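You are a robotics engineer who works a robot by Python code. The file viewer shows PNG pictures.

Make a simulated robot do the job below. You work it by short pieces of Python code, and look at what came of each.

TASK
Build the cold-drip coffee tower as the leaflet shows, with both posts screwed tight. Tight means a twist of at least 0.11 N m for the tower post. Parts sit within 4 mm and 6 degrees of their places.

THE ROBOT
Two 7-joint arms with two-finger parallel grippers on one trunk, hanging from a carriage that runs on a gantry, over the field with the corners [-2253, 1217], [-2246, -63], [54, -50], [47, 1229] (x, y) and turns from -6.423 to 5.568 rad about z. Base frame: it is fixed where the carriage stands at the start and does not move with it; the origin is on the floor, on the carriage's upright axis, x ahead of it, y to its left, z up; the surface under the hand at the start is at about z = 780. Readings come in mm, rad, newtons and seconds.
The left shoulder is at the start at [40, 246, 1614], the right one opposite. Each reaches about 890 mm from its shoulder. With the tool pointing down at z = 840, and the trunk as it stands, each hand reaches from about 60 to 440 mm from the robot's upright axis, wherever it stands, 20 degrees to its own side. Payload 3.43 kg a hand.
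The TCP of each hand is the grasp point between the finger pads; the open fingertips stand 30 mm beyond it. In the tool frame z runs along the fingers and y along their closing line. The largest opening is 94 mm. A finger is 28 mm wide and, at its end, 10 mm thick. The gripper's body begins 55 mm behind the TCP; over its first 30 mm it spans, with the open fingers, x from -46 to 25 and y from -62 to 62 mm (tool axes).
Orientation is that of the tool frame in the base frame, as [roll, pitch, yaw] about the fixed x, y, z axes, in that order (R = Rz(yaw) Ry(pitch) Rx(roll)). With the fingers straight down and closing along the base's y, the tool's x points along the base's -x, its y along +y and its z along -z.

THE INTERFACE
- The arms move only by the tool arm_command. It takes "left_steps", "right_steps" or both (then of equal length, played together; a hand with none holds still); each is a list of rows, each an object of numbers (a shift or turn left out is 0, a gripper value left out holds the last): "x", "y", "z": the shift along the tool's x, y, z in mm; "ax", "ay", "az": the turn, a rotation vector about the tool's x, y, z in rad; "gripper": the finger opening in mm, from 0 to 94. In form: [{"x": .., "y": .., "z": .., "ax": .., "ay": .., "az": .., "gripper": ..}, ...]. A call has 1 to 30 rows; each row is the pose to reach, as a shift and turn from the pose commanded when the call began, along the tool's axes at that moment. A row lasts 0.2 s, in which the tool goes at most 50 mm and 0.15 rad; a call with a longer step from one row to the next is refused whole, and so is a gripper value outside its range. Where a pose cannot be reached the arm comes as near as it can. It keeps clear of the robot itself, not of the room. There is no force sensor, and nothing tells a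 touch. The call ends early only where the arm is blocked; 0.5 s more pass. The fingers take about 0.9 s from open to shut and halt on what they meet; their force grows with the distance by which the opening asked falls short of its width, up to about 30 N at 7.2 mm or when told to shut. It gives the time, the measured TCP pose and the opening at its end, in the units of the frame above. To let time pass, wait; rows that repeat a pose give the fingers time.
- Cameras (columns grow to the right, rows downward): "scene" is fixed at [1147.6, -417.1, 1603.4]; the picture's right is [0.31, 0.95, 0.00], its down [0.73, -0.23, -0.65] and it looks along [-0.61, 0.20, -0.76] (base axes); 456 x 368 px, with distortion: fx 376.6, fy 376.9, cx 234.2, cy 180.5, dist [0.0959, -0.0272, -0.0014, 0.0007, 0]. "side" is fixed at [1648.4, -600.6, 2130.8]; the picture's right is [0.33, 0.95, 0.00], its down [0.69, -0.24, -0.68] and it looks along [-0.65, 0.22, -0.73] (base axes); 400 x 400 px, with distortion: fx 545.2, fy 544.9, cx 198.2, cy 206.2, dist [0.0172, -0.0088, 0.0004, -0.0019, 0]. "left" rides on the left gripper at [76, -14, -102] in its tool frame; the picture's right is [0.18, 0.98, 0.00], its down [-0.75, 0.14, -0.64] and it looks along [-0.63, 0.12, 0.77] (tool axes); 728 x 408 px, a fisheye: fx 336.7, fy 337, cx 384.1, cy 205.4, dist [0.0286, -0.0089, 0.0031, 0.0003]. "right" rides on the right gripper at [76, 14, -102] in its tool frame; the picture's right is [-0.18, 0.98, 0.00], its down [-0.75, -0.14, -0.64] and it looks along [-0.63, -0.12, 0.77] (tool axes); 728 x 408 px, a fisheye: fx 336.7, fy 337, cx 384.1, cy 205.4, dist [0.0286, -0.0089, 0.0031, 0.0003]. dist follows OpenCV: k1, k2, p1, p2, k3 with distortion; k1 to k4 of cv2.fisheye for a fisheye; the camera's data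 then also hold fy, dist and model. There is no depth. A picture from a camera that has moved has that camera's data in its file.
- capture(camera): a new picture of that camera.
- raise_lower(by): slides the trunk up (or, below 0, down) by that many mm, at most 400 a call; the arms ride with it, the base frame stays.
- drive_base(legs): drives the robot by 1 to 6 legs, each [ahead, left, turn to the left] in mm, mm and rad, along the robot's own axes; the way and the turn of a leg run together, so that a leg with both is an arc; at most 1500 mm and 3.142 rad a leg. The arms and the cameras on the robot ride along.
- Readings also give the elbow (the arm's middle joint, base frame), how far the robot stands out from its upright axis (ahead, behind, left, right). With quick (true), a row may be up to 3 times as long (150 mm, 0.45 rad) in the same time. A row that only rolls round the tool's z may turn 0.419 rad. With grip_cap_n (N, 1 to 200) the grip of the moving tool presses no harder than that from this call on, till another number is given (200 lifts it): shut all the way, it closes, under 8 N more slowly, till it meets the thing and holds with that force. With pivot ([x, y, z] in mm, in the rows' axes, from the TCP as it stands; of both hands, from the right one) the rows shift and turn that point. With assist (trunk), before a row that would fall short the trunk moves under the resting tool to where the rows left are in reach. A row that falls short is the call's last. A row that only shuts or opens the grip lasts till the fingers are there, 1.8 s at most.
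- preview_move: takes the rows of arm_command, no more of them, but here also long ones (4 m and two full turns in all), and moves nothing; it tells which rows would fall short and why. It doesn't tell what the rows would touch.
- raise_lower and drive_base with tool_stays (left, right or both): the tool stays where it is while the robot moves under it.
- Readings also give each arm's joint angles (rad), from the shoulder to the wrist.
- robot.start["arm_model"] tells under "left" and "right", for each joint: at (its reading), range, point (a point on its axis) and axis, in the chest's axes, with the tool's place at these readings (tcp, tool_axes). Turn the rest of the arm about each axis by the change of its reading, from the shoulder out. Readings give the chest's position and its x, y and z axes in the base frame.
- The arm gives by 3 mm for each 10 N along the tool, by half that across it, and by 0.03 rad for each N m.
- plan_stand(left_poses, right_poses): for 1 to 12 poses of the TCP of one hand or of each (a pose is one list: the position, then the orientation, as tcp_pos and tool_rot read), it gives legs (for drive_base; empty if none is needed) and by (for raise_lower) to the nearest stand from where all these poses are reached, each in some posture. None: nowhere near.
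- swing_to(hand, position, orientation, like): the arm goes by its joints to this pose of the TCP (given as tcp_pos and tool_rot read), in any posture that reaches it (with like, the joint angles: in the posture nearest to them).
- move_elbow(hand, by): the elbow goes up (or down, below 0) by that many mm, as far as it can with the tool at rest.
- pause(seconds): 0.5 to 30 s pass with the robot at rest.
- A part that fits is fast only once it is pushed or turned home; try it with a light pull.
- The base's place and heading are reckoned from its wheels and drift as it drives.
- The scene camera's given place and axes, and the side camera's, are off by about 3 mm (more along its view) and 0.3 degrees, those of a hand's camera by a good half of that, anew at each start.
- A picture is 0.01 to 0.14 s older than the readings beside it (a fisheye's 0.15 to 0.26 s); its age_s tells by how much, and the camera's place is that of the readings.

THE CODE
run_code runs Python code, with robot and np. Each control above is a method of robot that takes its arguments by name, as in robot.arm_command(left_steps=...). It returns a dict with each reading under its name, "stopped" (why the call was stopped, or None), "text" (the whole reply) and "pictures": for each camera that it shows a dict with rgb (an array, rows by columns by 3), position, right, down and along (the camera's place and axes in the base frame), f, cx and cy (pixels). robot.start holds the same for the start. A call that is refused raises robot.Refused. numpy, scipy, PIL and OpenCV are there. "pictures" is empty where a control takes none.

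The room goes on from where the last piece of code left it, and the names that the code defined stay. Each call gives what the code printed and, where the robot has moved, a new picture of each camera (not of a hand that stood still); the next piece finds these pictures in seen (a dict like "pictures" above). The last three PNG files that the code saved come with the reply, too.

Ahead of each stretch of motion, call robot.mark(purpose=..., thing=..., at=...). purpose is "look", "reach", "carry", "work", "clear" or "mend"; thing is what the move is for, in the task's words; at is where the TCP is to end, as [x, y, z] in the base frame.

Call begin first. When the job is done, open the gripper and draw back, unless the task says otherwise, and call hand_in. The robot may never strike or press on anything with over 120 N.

Request:
begin()

```text
The code runs in /workdir/runs/start0.
clock: 0.0
left_tcp_pos: [462.8, 32.2, 1058.9]
left_tool_rot: [3.14, 0.0, -3.14]
left_gripper_width: 93.6
left_joint angles: [0.229, -0.105, -0.44, 1.283, -0.136, -1.534, 0.586]
left_elbow: [145.3, 200.3, 1294.8]
right_tcp_pos: [401.6, -298.8, 1117.6]
right_tool_rot: [3.142, 0.001, -3.141]
right_gripper_width: 94.2
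right_joint angles: [-0.08, -0.007, 0.14, 1.829, 0.021, -1.749, -0.161]
right_elbow: [43.5, -248.3, 1274.6]
trunk travel left (down, up): [-767.0, 14.0]
robot x, y, heading: [2.5, -1.1, 0.0]
stands out: [516.0, 94.0, 309.0, 362.0]
chest position: [0.2, 0.9, 1613.5]
chest axes: [[1.0, 0.0, 0.0], [0.0, 1.0, 0.0], [0.0, 0.0, 1.0]]
at 0 s; pictures: scene, right, left, side
```

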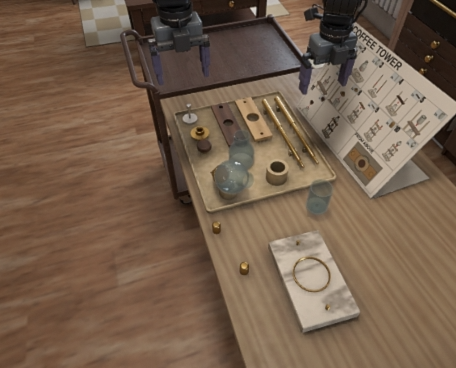

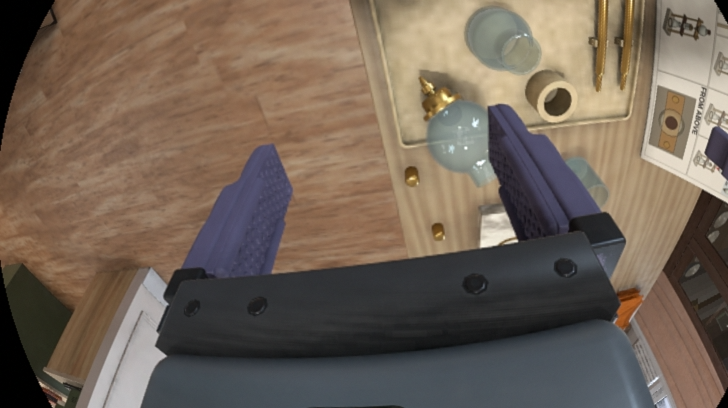

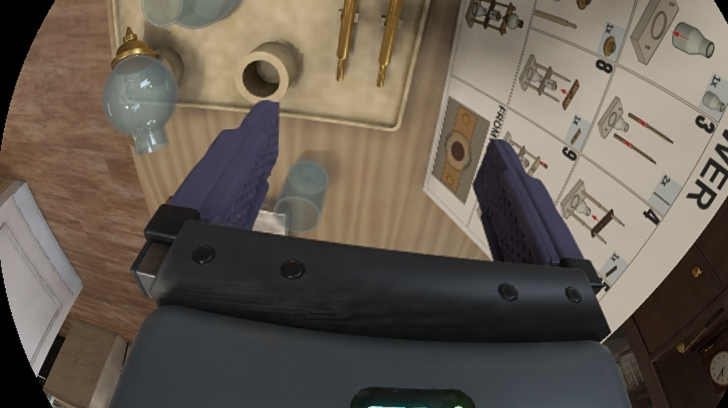

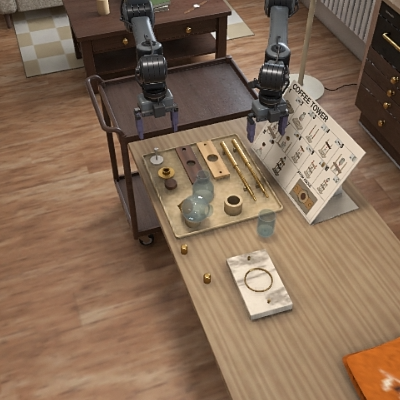

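```python
import numpy as np, cv2, os, json
from PIL import Image
S=robot.start
print({k:v for k,v in S.items() if k not in('pictures',)})
P=S['pictures']
for k,v in P.items():
    print(k,{a:(b if a!='rgb' else b.shape) for a,b in v.items()})
def show(img,name,box=None,s=3):
    im=Image.fromarray(img)
    if box: im=im.crop(box)
    im=im.resize((int(im.width*s),int(im.height*s)),Image.BICUBIC)
    im.save(name)
show(P['scene']['rgb'],'a.png',(150,0,456,350),3.5)
show(P['left']['rgb'],'b.png',None,2)
show(P['right']['rgb'],'c.png',None,2)
print(os.getcwd(),os.listdir('.'))
```

```text
{'stopped': None, 'text': 'clock: 0.0\nleft_tcp_pos: [462.8, 32.2, 1058.9]\nleft_tool_rot: [3.14, 0.0, -3.14]\nleft_gripper_width: 93.6\nleft_joint angles: [0.229, -0.105, -0.44, 1.283, -0.136, -1.534, 0.586]\nleft_elbow: [145.3, 200.3, 1294.8]\nright_tcp_pos: [401.6, -298.8, 1117.6]\nright_tool_rot: [3.142, 0.001, -3.141]\nright_gripper_width: 94.2\nright_joint angles: [-0.08, -0.007, 0.14, 1.829, 0.021, -1.749, -0.161]\nright_elbow: [43.5, -248.3, 1274.6]\ntrunk travel left (down, up): [-767.0, 14.0]\nrobot x, y, heading: [2.5, -1.1, 0.0]\nstands out: [516.0, 94.0, 309.0, 362.0]\nchest position: [0.2, 0.9, 1613.5]\nchest axes: [[1.0, 0.0, 0.0], [0.0, 1.0, 0.0], [0.0, 0.0, 1.0]]', 'clock': 0.0, 'left_tcp_pos': [462.8, 32.2, 1058.9], 'left_tool_rot': [3.14, 0.0, -3.14], 'left_gripper_width': 93.6, 'left_joint angles': [0.229, -0.105, -0.44, 1.283, -0.136, -1.534, 0.586], 'left_elbow': [145.3, 200.3, 1294.8], 'right_tcp_pos': [401.6, -298.8, 1117.6], 'right_tool_rot': [3.142, 0.001, -3.141], 'right_gripper_width': 94.2, 'right_joint angles': [-0.08, -0.007, 0.14, 1.829, 0.021, -1.749, -0.161], 'right_elbow': [43.5, -248.3, 1274.6], 'trunk travel left (down, up)': [-767.0, 14.0], 'robot x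, y, heading': [2.5, -1.1, 0.0], 'stands out': [516.0, 94.0, 309.0, 362.0], 'chest position': [0.2, 0.9, 1613.5], 'chest axes': [[1.0, 0.0, 0.0], [0.0, 1.0, 0.0], [0.0, 0.0, 1.0]], 'arm_model': {'left': {'at': [0.22899, -0.1042, -0.44035, 1.28264, -0.13579, -1.53327, 0.5873], 'range': [[-1.15192, 2.96706], [-0.40143, 2.56563], [-2.56563, 2.56563], [0.03491, 2.51327], [-1.46608, 1.46608], [-2.00713, 2.00713], [-3.00197, 3.00197]], 'point': [[40.0, 173.2, 0.0], [40.0, 246.2, 0.0], [62.9, 235.6, -98.4], [143.7, 197.7, -320.4], [397.2, 74.9, -362.1], [462.3, 31.6, -365.0], [462.3, 31.6, -420.0]], 'axis': [[0.0, -1.0, 0.0], [0.9739, 0.0, 0.2269], [-0.2257, 0.104, 0.9686], [-0.4365, -0.8997, -0.005], [0.0311, -0.0207, 0.9993], [-0.5541, -0.8325, 0.0], [-0.0001, 0.0001, 1.0]], 'slides': [False, False, False, False, False, False, False], 'tcp': [462.3, 31.6, -555.0], 'tool_axes': [[-1.0, 0.0, -0.0001], [0.0, 1.0, -0.0001], [0.0001, -0.0001, -1.0]]}, 'right': {'at': [-0.07959, -0.0075, 0.13998, 1.82963, 0.02042, -1.74969, -0.16022], 'range': [[-1.15192, 2.96706], [-0.40143, 2.56563], [-2.56563, 2.56563], [0.03491, 2.51327], [-1.46608, 1.46608], [-2.00713, 2.00713], [-3.00197, 3.00197]], 'point': [[40.0, -173.2, 0.0], [40.0, -246.2, 0.0], [31.9, -245.4, -101.3], [43.9, -248.0, -340.2], [325.2, -287.6, -320.6], [401.2, -299.9, -306.7], [401.2, -299.9, -361.7]], 'axis': [[0.0, -1.0, 0.0], [-0.9968, 0.0, 0.0795], [-0.0795, 0.0075, -0.9968], [-0.1397, -0.9902, 0.0037], [0.1757, -0.0284, -0.984], [-0.1595, -0.9872, 0.0], [0.0001, 0.0, -1.0]], 'slides': [False, False, False, False, False, False, False], 'tcp': [401.2, -299.9, -496.7], 'tool_axes': [[-1.0, 0.0, -0.0001], [0.0, 1.0, 0.0], [0.0001, 0.0, -1.0]]}}}
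scene {'position': array([1147.6, -417.1, 1603.4]), 'right': array([0.3063, 0.9519, 0.    ]), 'down': array([ 0.727 , -0.234 , -0.6455]), 'along': array([-0.6145,  0.1977, -0.7637]), 'f': 376.6, 'cx': 234.2, 'cy': 180.5, 'fy': 376.9, 'dist': array([ 0.0959, -0.0272, -0.0014,  0.0007,  0.    ]), 'model': 'radial', 'age_s': 0.096, 'rgb': (368, 456, 3)}
right {'position': array([ 325.9, -286.2, 1218.1]), 'right': array([ 1.861e-01,  9.825e-01, -5.000e-04]), 'down': array([ 0.7534, -0.1423,  0.642 ]), 'along': array([ 0.6307, -0.1199, -0.7668]), 'f': 336.7, 'cx': 384.1, 'cy': 205.4, 'fy': 337.0, 'dist': array([ 0.0286, -0.0089,  0.0031,  0.0003]), 'model': 'fisheye', 'age_s': 0.172, 'rgb': (408, 728, 3)}
left {'position': array([ 385.2,   19. , 1160.9]), 'right': array([-0.1854,  0.9827, -0.0013]), 'down': array([0.7529, 0.1429, 0.6424]), 'along': array([ 0.6314,  0.1182, -0.7665]), 'f': 336.7, 'cx': 384.1, 'cy': 205.4, 'fy': 337.0, 'dist': array([ 0.0286, -0.0089,  0.0031,  0.0003]), 'model': 'fisheye', 'age_s': 0.214, 'rgb': (408, 728, 3)}
side {'position': array([1648.4, -600.6, 2130.8]), 'right': array([0.3253, 0.9456, 0.    ]), 'down': array([ 0.6895, -0.2372, -0.6843]), 'along': array([-0.6471,  0.2226, -0.7292]), 'f': 545.2, 'cx': 198.2, 'cy': 206.2, 'fy': 544.9, 'dist': array([ 0.0172, -0.0088,  0.0004, -0.0019,  0.    ]), 'model': 'radial', 'age_s': 0.06, 'rgb': (400, 400, 3)}
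/workdir/runs/start0 ['now.json', '.link', '.new', 'a.png', '.mark', 'c.png', '.shown', 'printed.txt', 'pics', 'b.png']
at 0 s; pictures: a.png, b.png, c.png
```

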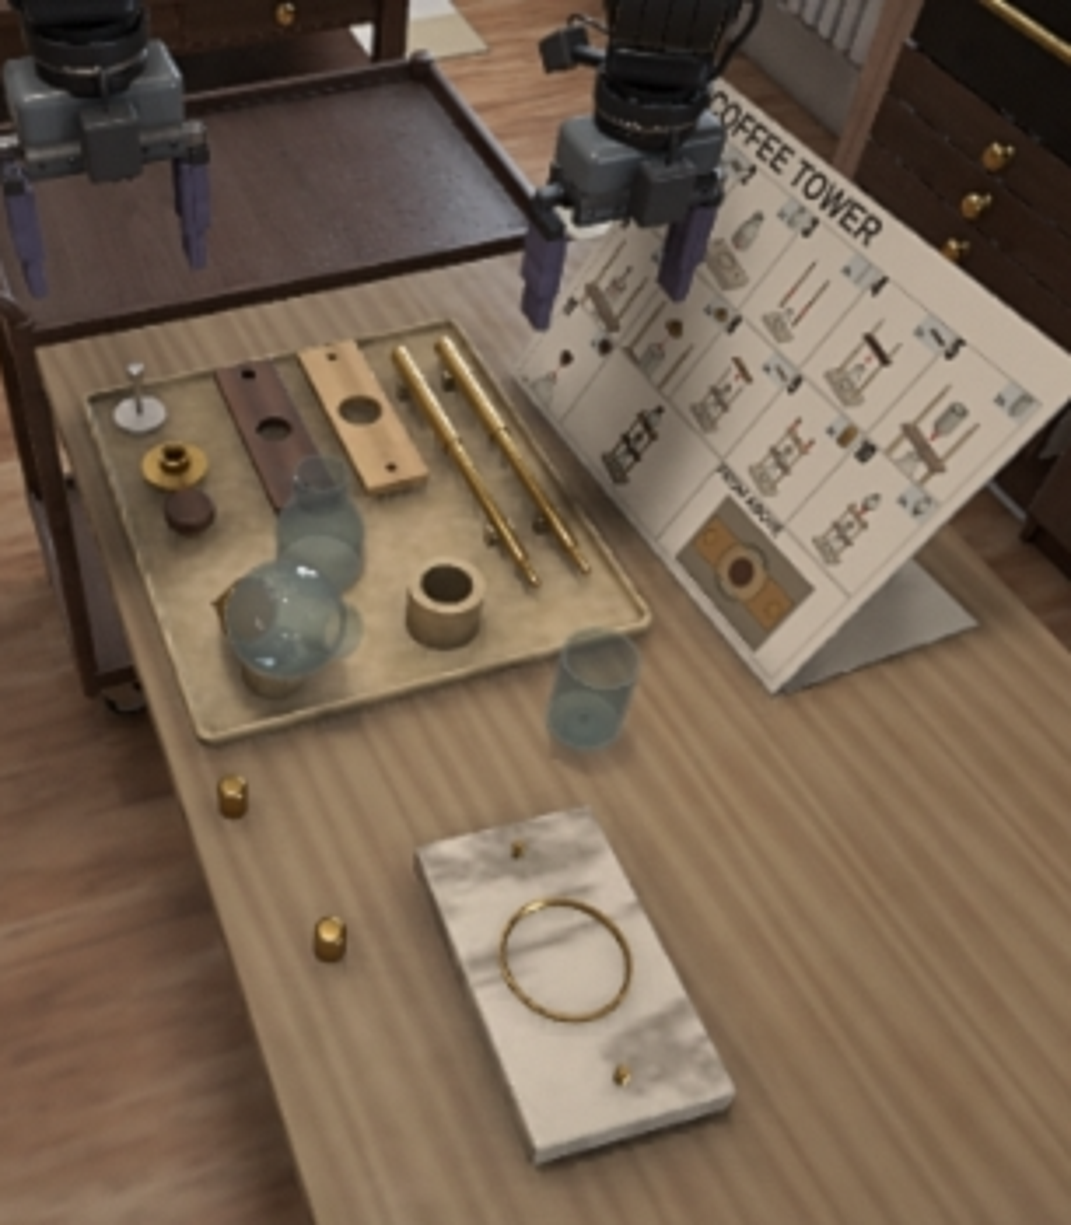

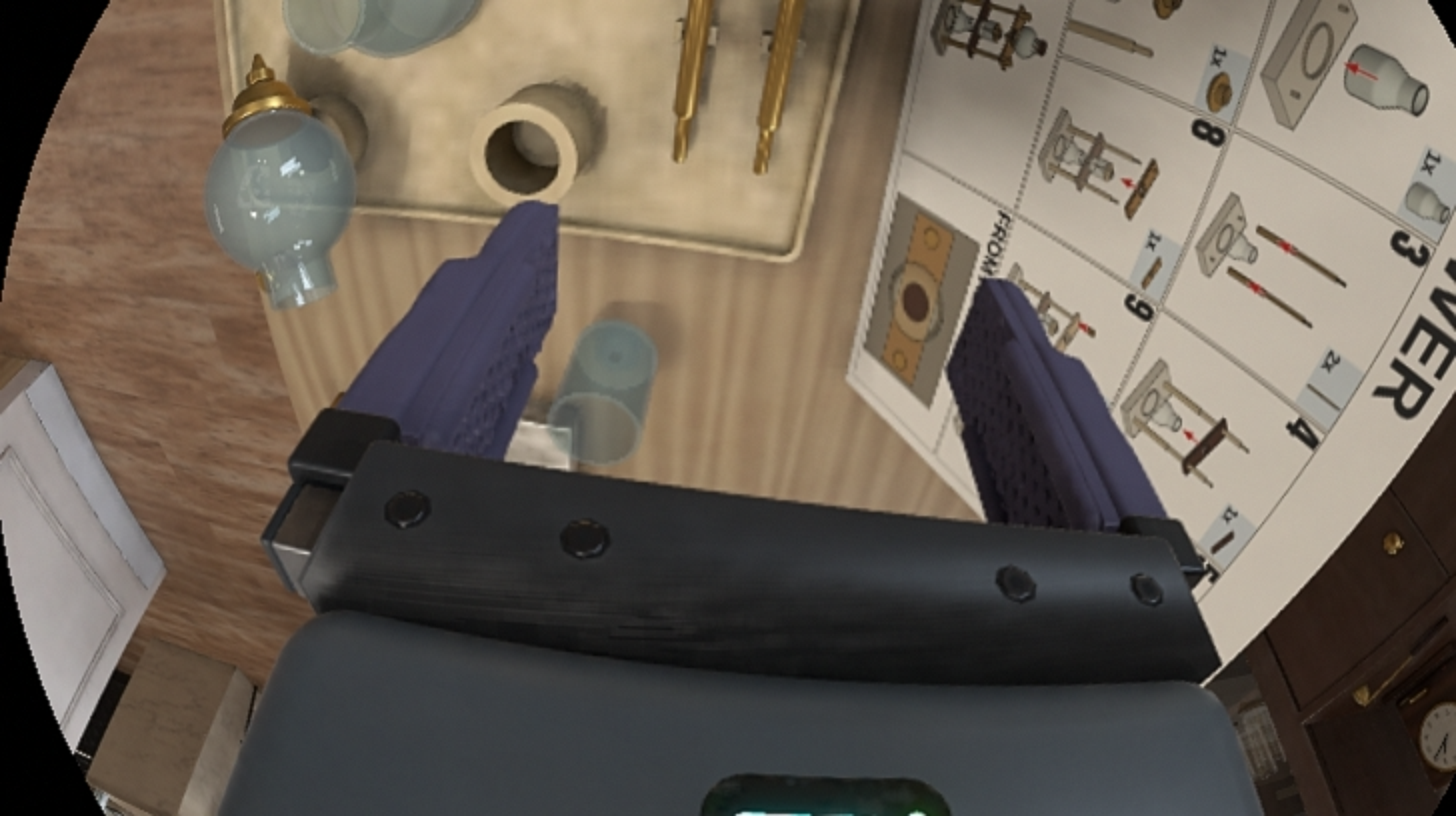

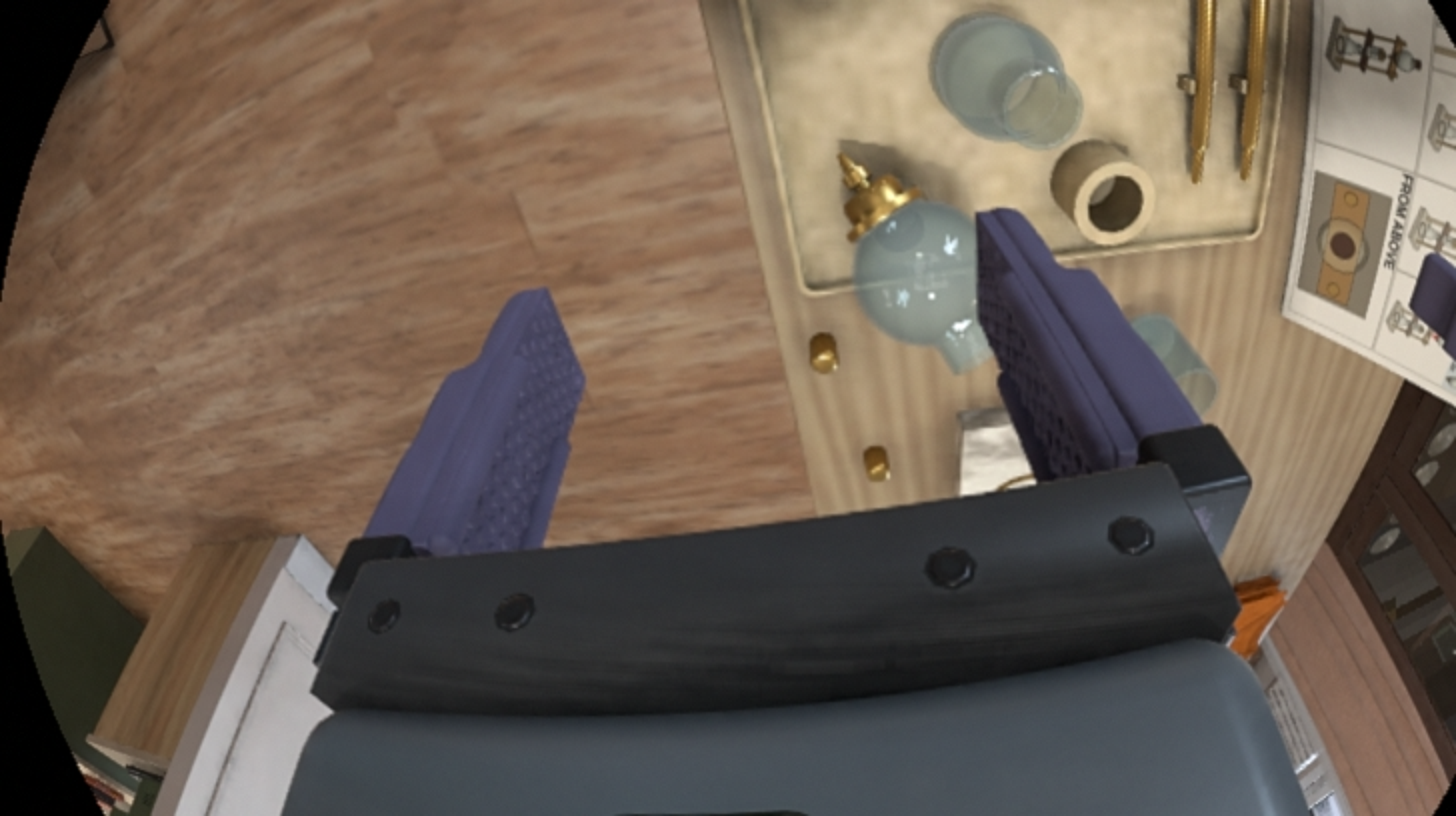

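```python
from scipy.spatial.transform import Rotation as Rot
np.set_printoptions(precision=1,suppress=True,linewidth=160)
def Kof(c): return np.array([[c['f'],0,c['cx']],[0,c.get('fy',c['f']),c['cy']],[0,0,1.]])
def Rof(c):
    R=np.array([c['right'],c['down'],c['along']],float)
    U,_,Vt=np.linalg.svd(R); return U@Vt
def ray(c,u,v):
    p=np.array([[[u,v]]],float)
    if c['model']=='fisheye':
        x=(u-c['cx'])/c['f']; y=(v-c['cy'])/c['fy']; td=np.hypot(x,y); k=c['dist']; t=td
        for _ in range(20):
            f=t*(1+k[0]*t**2+k[1]*t**4+k[2]*t**6+k[3]*t**8)-td
            df=1+3*k[0]*t**2+5*k[1]*t**4+7*k[2]*t**6+9*k[3]*t**8
            t-=f/df
        d=np.array([np.sin(t)*x/max(td,1e-9),np.sin(t)*y/max(td,1e-9),np.cos(t)])
    else:
        q=cv2.undistortPoints(p,Kof(c),np.array(c['dist'],float))[0,0]
        d=np.array([q[0],q[1],1.]); d/=np.linalg.norm(d)
    return np.array(c['position'],float),Rof(c).T@d
def proj(c,X):
    X=np.asarray(X,float); sh=X.shape[:-1]
    q=(X.reshape(-1,3)-c['position'])@Rof(c).T
    k=c['dist']
    if c['model']=='fisheye':
        r=np.hypot(q[:,0],q[:,1]); t=np.arctan2(r,q[:,2]); td=t*(1+k[0]*t**2+k[1]*t**4+k[2]*t**6+k[3]*t**8)
        x=q[:,0]/np.maximum(r,1e-9)*td; y=q[:,1]/np.maximum(r,1e-9)*td
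    else:
        a=q[:,0]/q[:,2]; b=q[:,1]/q[:,2]; r2=a*a+b*b; f=1+k[0]*r2+k[1]*r2**2+k[4]*r2**3
        x=a*f+2*k[2]*a*b+k[3]*(r2+2*a*a); y=b*f+k[2]*(r2+2*b*b)+2*k[3]*a*b
    return np.stack([x*c['f']+c['cx'],y*c['fy']+c['cy']],-1).reshape(sh+(2,))
def onz(c,u,v,z):
    o,d=ray(c,u,v); return o+d*(z-o[2])/d[2]
def tri(obs):
    A=np.zeros((3,3));b=np.zeros(3);L=[]
    for c,u,v in obs:
        o,d=ray(c,u,v); M=np.eye(3)-np.outer(d,d); A+=M;b+=M@o;L.append((o,M))
    X=np.linalg.solve(A,b)
    return X,[round(float(np.linalg.norm(M@(X-o))),1) for o,M in L]
def rect(c,O,U,V,w,h,s=2.,interp=cv2.INTER_CUBIC):
    a,b=np.meshgrid(np.arange(int(w*s))/s,np.arange(int(h*s))/s)
    X=np.asarray(O,float)+a[...,None]*np.asarray(U,float)+b[...,None]*np.asarray(V,float)
    p=proj(c,X).astype(np.float32)
    return cv2.remap(c['rgb'],p[...,0],p[...,1],interp)
def crop(c,box,name=None,s=5,grid=10,pts=None):
    x0,y0,x1,y1=box
    img=c['rgb'] if isinstance(c,dict) else c
    M=np.array([[s,0,-x0*s],[0,s,-y0*s]],float)
    im=cv2.warpAffine(img,M,(int((x1-x0)*s),int((y1-y0)*s)),flags=cv2.INTER_CUBIC)
    im=np.ascontiguousarray(im)
    if grid:
        for x in range(int(np.ceil(x0/grid))*grid,int(x1),grid):
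            X=int(round((x-x0)*s)); cv2.line(im,(X,0),(X,8),(255,255,0),1); cv2.putText(im,str(x),(X-12,20),0,0.35,(255,255,0),1)
        for y in range(int(np.ceil(y0/grid))*grid,int(y1),grid):
            Y=int(round((y-y0)*s)); cv2.line(im,(0,Y),(8,Y),(255,255,0),1); cv2.putText(im,str(y),(10,Y+4),0,0.35,(255,255,0),1)
    if pts is not None:
        for p in np.asarray(pts).reshape(-1,2):
            cv2.circle(im,(int(round((p[0]-x0)*s)),int(round((p[1]-y0)*s))),1,(255,0,0),-1)
    if name: Image.fromarray(im).save(name)
    return im
sc,sd,L0,R0=P['scene'],P['side'],P['left'],P['right']
crop(sd,(120,70,380,330),'a.png',4.5,20)
# leaflet corners
print(tri([(sc,371.5,198),(sd,310,224),(L0,423.5,190),(R0,641.5,157)]))
print(tri([(sc,296,107),(sd,250,141)]))
crop(sc,(280,10,456,210),'b.png',6,20)
```

```text
(array([657.2, 127.6, 785.8]), [5.1, 5.9, 1.6, 2.8])
(array([121.7, 152.7, 695.2]), [15.8, 15.8])
at 0 s; pictures: a.png, b.png
```

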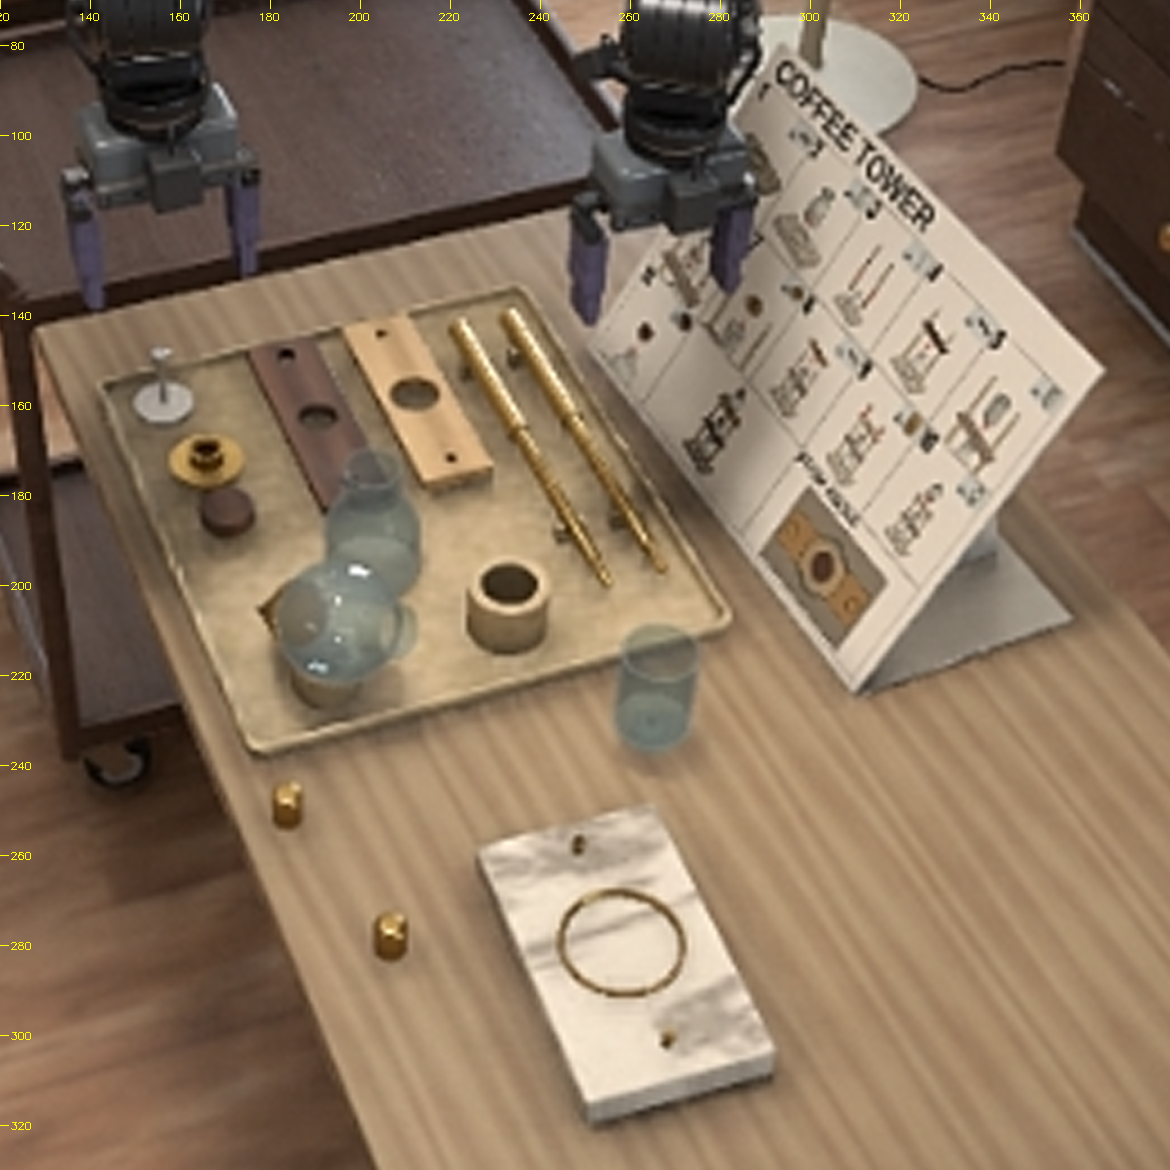

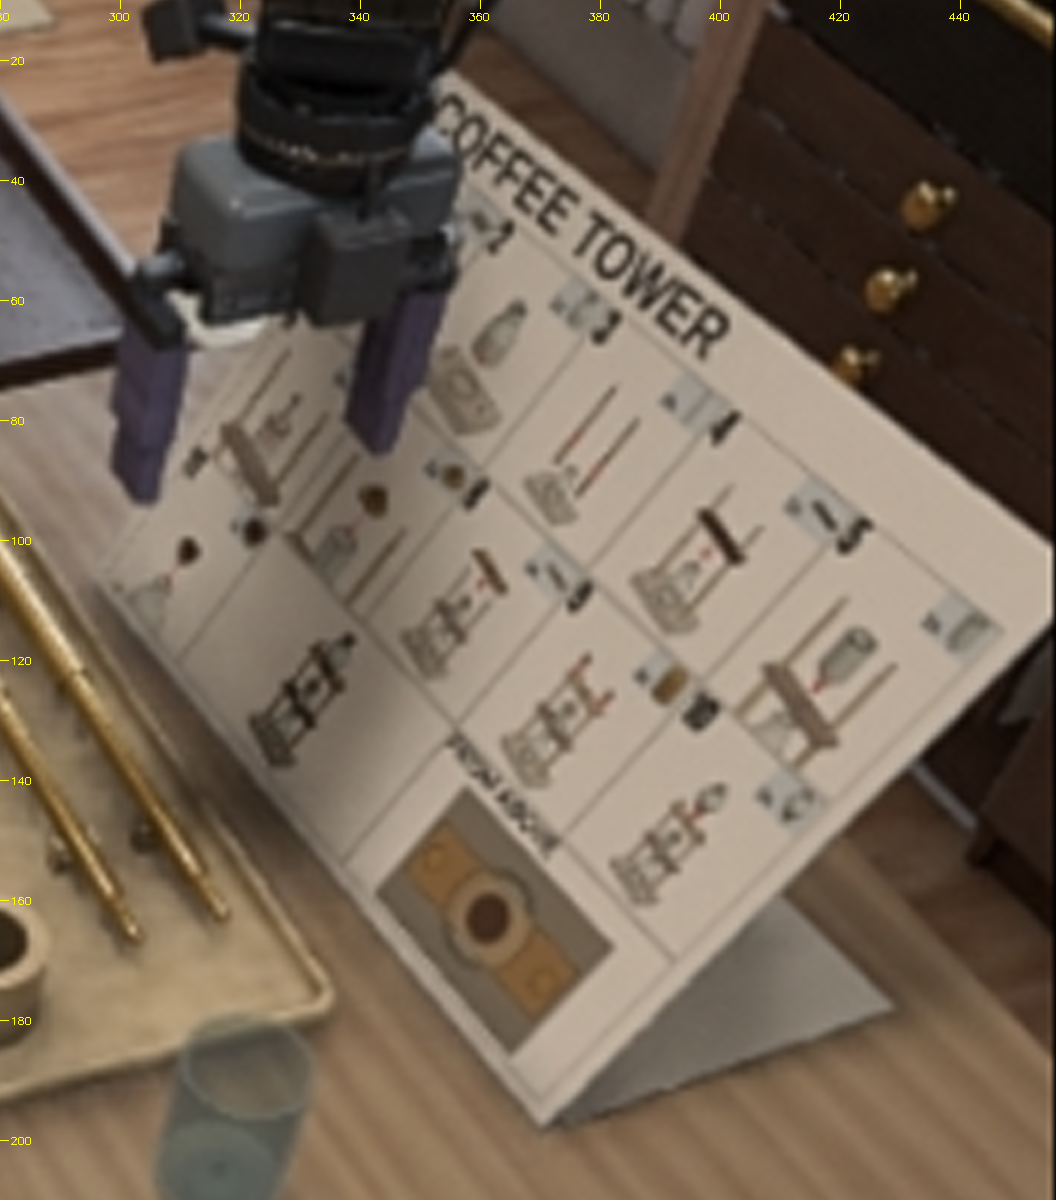

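```python
print(onz(sc,296,107,786),onz(sd,250,145,786))
print(onz(sc,370.5,198,786),onz(sd,310.5,224,786))
print('3',tri([(sc,381,64.5),(sd,314.2,116.2),(L0,705,123)]))
print('4',tri([(sc,401,81.5),(sd,328,130),(L0,651,216)]))
print('8',tri([(sc,359.3,92.5),(sd,299.3,137.5),(L0,604,66)]))
print('9',tri([(sc,376.5,109.5),(sd,312.3,152),(L0,569,153.5)]))
print('above',tri([(sc,361.3,163),(sd,302.5,196),(L0,457.5,150),(R0,671.5,122.5)]))
```

```text
[245.   92.4 786. ] [218.4  98.6 786. ]
[661.8 126.  786. ] [650.7 132.6 786. ]
3 (array([ 400.2,  237.2, 1012.5]), [3.3, 4.8, 2.7])
4 (array([ 481.7,  244.6, 1012.4]), [4.4, 6.3, 3.4])
8 (array([405.2, 191.6, 938. ]), [4.4, 4.7, 1.7])
9 (array([485.2, 198.9, 936.8]), [3.9, 4.6, 2.0])
above (array([564.8, 140.3, 824.6]), [3.8, 5.0, 1.4, 2.9])
at 0 s; pictures: none, as the robot has not moved
```

```python
pts=np.array([[400.2,237.2,1012.5],[481.7,244.6,1012.4],[405.2,191.6,938],[485.2,198.9,936.8],[564.8,140.3,824.6],[657.2,127.6,785.8]])
m=pts.mean(0); n=np.linalg.svd(pts-m)[2][2]; n=n*np.sign(n[2])
LU=np.cross([0,0,1],n); LU/=np.linalg.norm(LU); LU*=np.sign(LU[0]); LV=np.cross(n,LU); LV*=np.sign(LV[2])
print(n*100,LU*100,LV*100,(pts-m)@n)
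LO=np.array([657.2,127.6,785.8]); LO=LO-n*((LO-m)@n); LO=LO-LU*440+LV*340
print(LO)
Image.fromarray(rect(L0,LO,LU,-LV,450,350,3)).save('a.png')
Image.fromarray(rect(sc,LO,LU,-LV,450,350,3)).save('b.png')
Image.fromarray(rect(sd,LO,LU,-LV,450,350,3)).save('c.png')
```

```text
[  9.2 -85.3  51.5] [99.4 10.7 -0. ] [-5.5 51.2 85.7] [-0.9  0.3  0.1  0.7  0.2 -0.4]
[ 201.   254.  1077.6]
at 0 s; pictures: a.png, b.png, c.png
```

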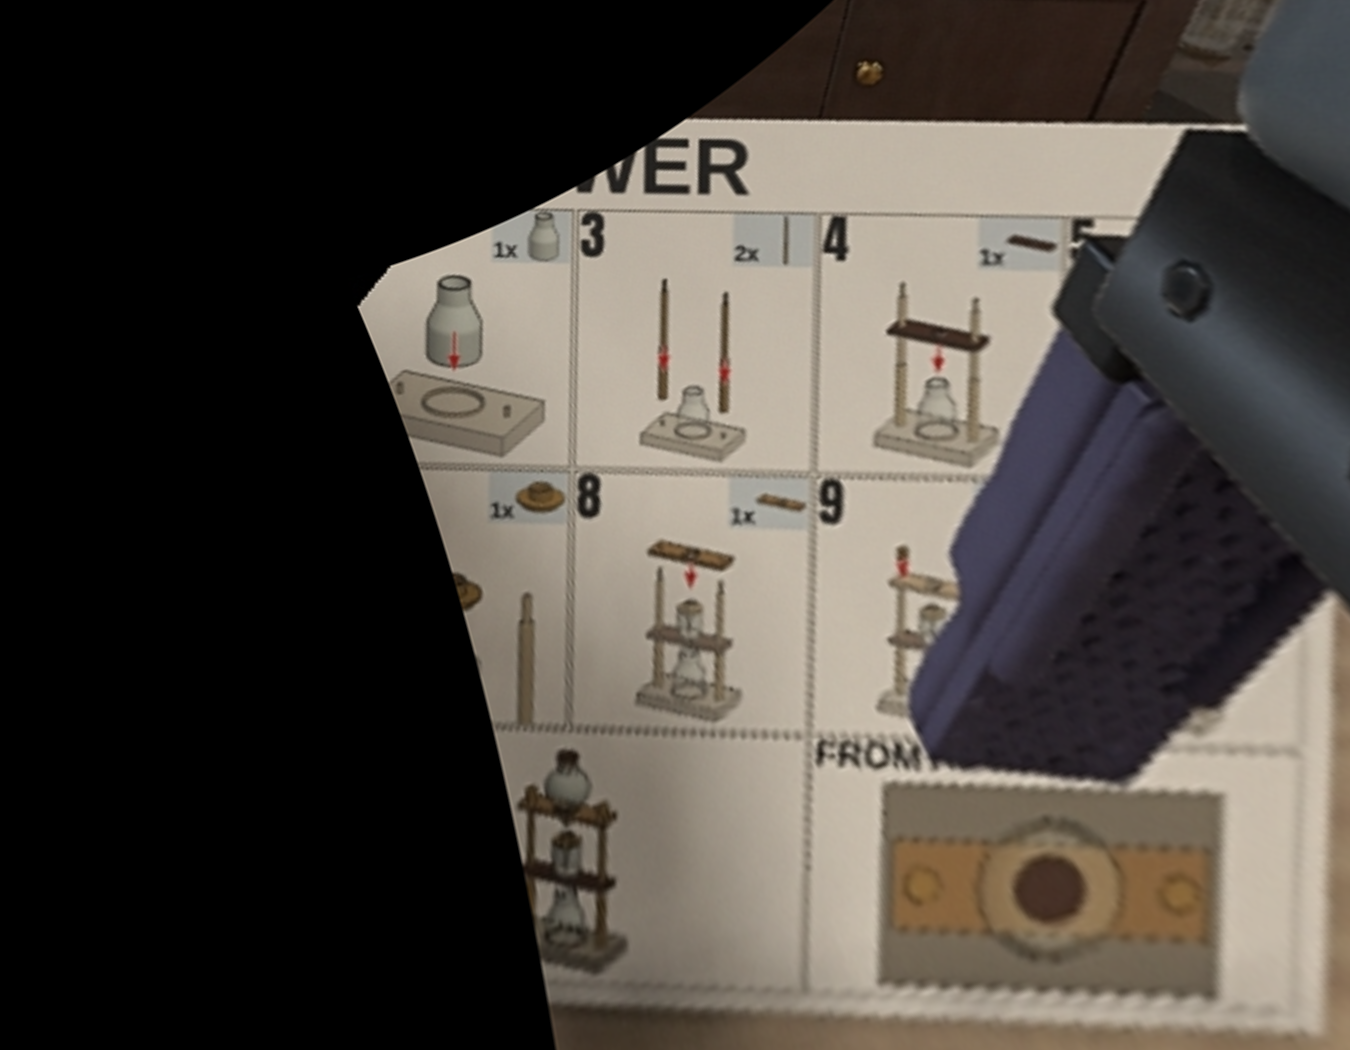

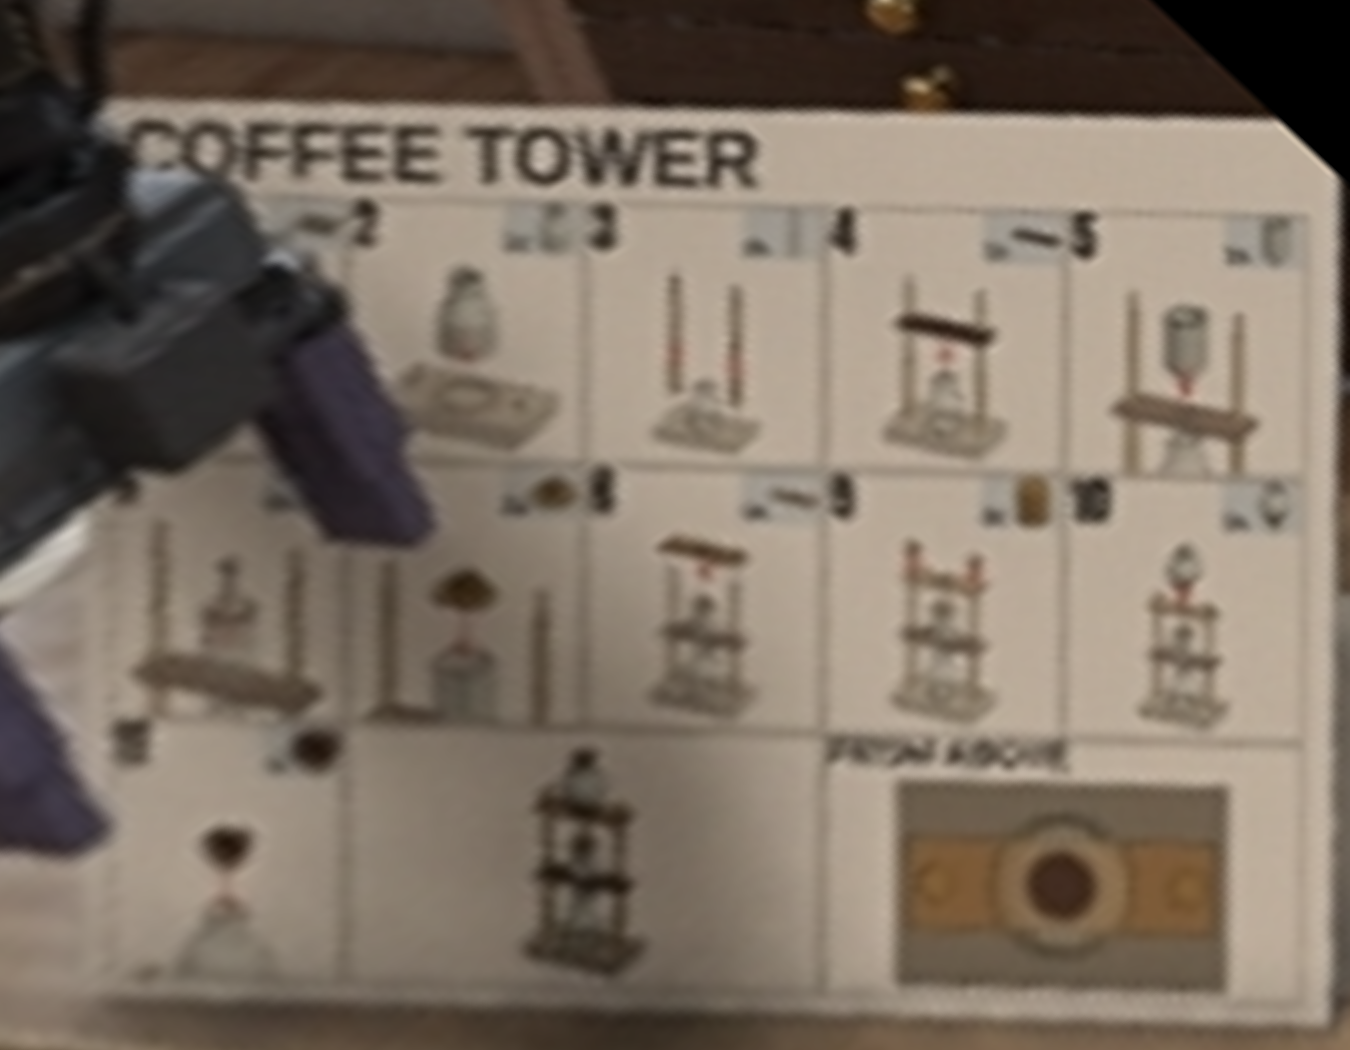

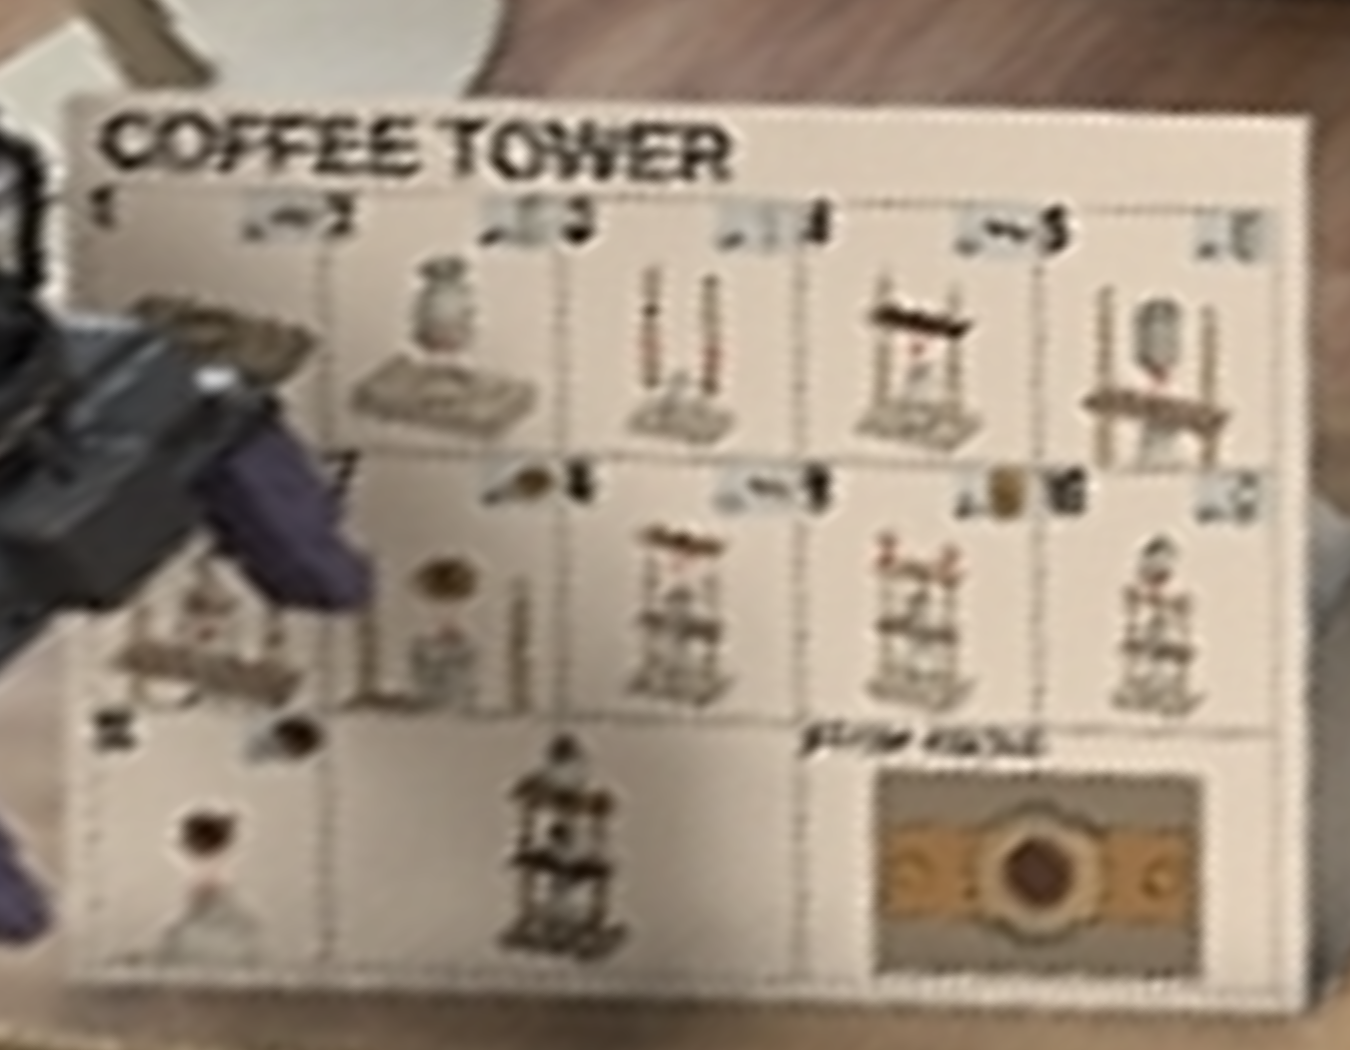

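```python
def top(c,z,x0,x1,y0,y1,name=None,s=2.,grid=50):
    # picture: columns = +y ... rows = +x (as the scene camera sees)
    im=np.ascontiguousarray(rect(c,[x0,y0,z],[0,1,0],[1,0,0],y1-y0,x1-x0,s))
    if grid:
        for y in range(int(np.ceil(y0/grid))*grid,int(y1),grid):
            X=int((y-y0)*s); cv2.line(im,(X,0),(X,10),(255,255,0),1); cv2.putText(im,'y%d'%y,(X-14,22),0,0.4,(255,255,0),1)
        for x in range(int(np.ceil(x0/grid))*grid,int(x1),grid):
            Y=int((x-x0)*s); cv2.line(im,(0,Y),(10,Y),(255,255,0),1); cv2.putText(im,'x%d'%x,(12,Y+4),0,0.4,(255,255,0),1)
            for y in range(int(np.ceil(y0/grid))*grid,int(y1),grid):
                cv2.circle(im,(int((y-y0)*s),Y),1,(255,0,0),-1)
    if name: Image.fromarray(im).save(name)
    return im
top(sc,785,150,950,-400,200,'a.png',1.6)
crop(sc,(170,85,345,245),'b.png',7,10)
crop(R0,(380,0,660,260),'c.png',4.5,20)
```

```text
at 0 s; pictures: a.png, b.png, c.png
```

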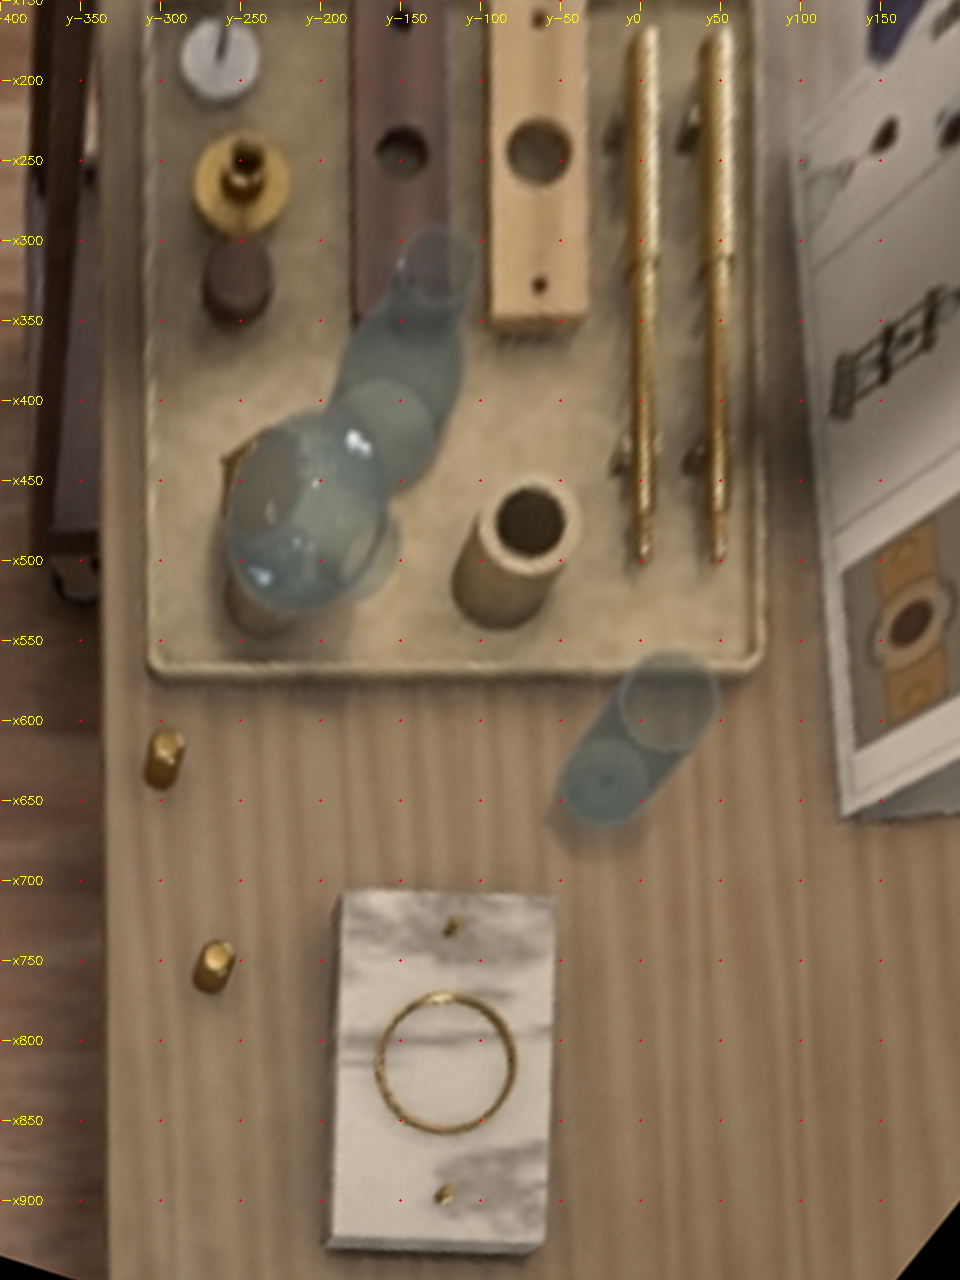

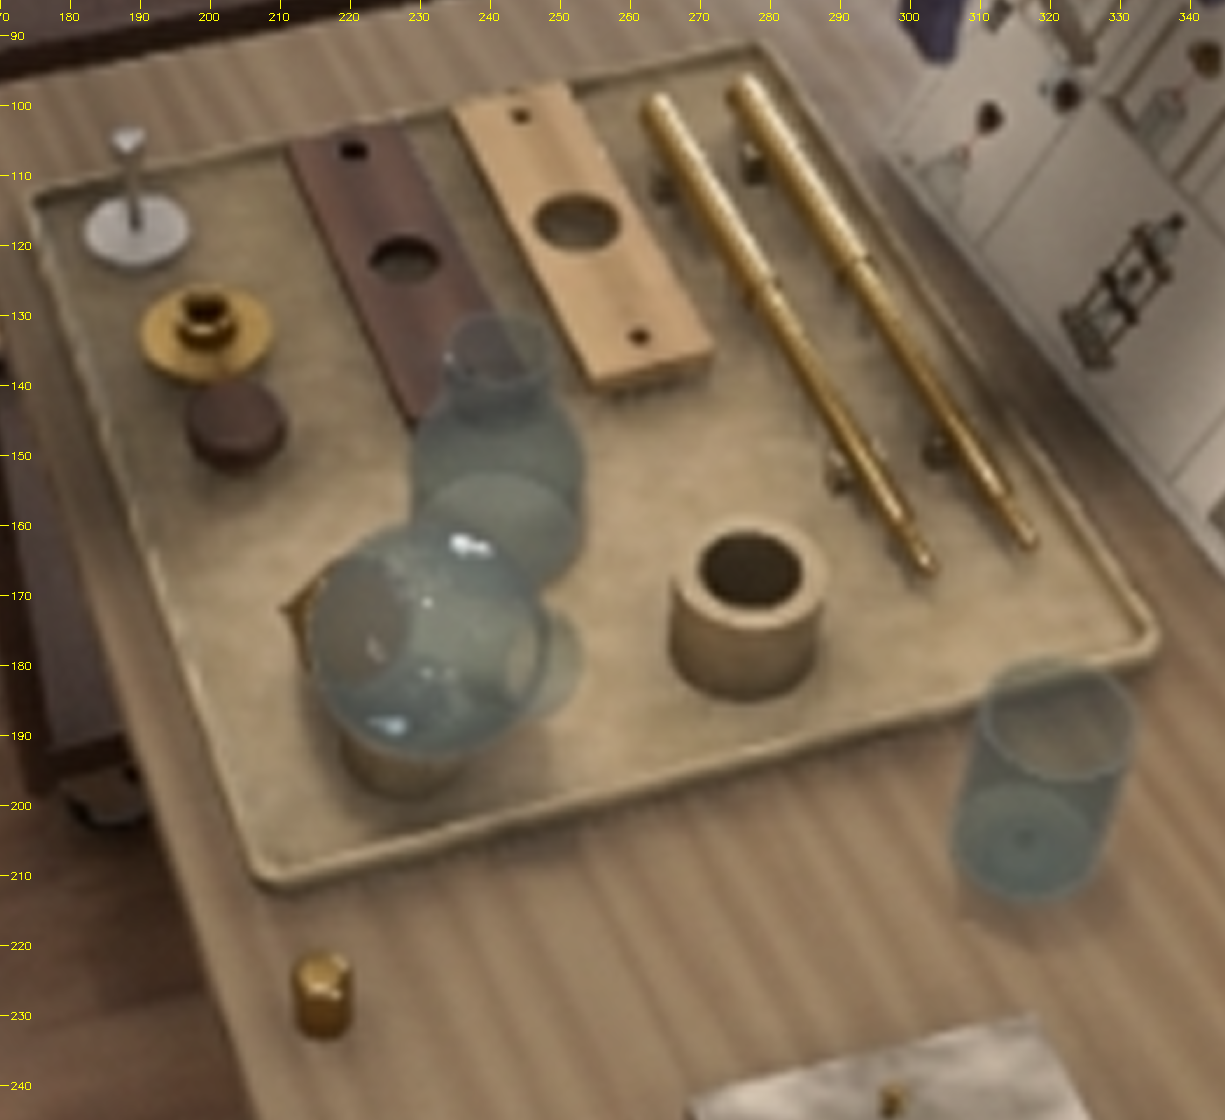

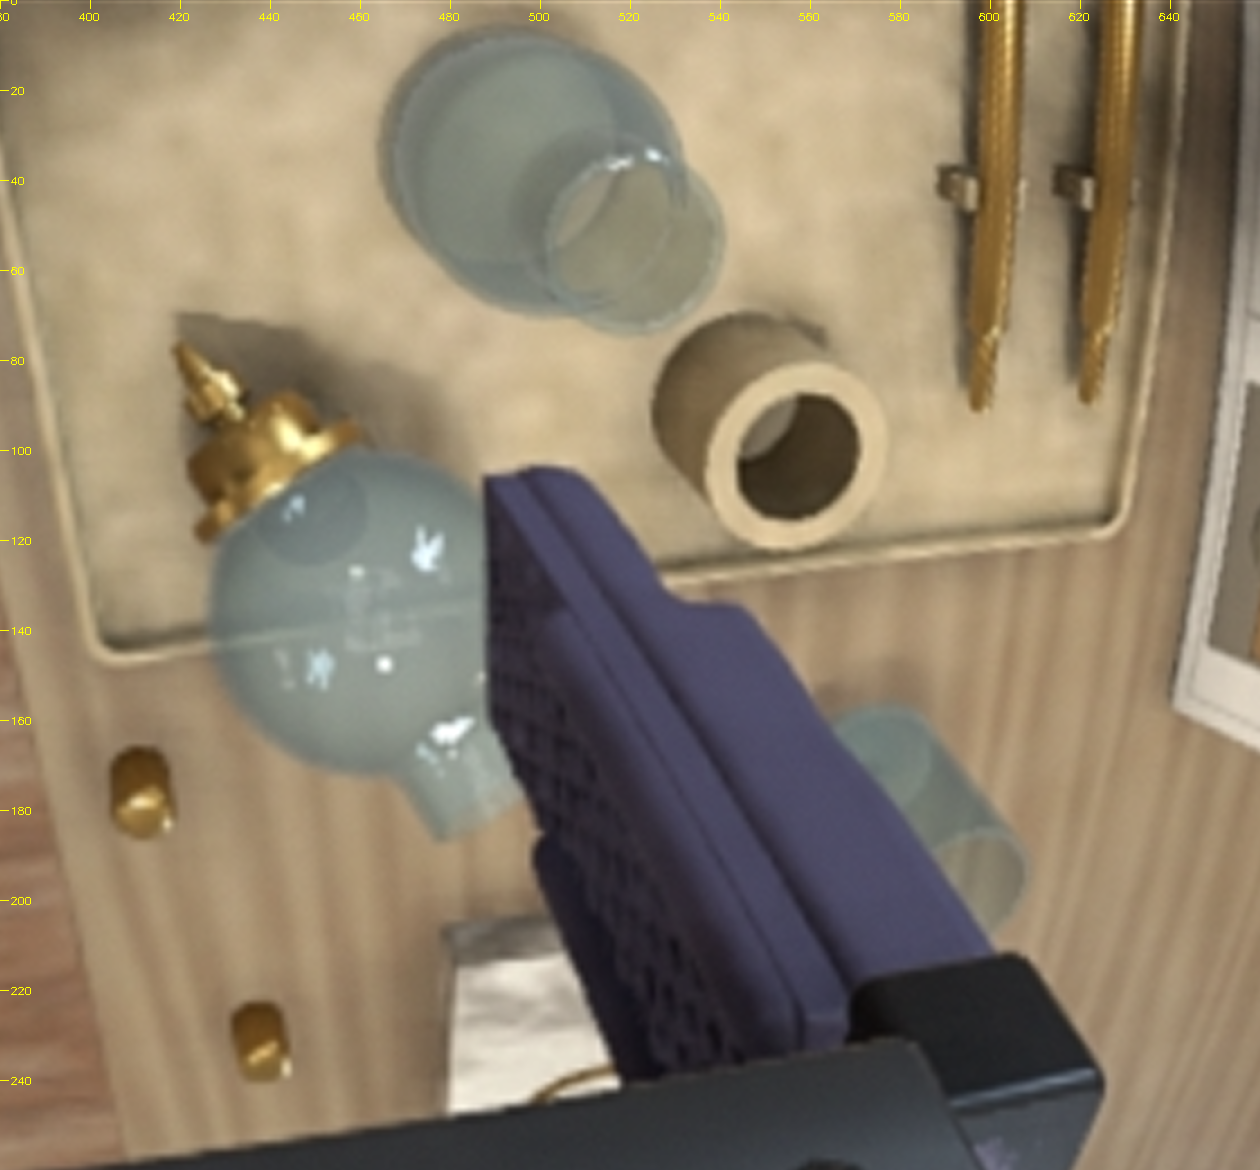

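```python
crop(L0,(90,0,420,245),'a.png',4,20)
crop(sc,(140,0,380,110),'b.png',6,10)
crop(sc,(230,220,370,340),'c.png',8,10)
```

```text
at 0 s; pictures: a.png, b.png, c.png
```

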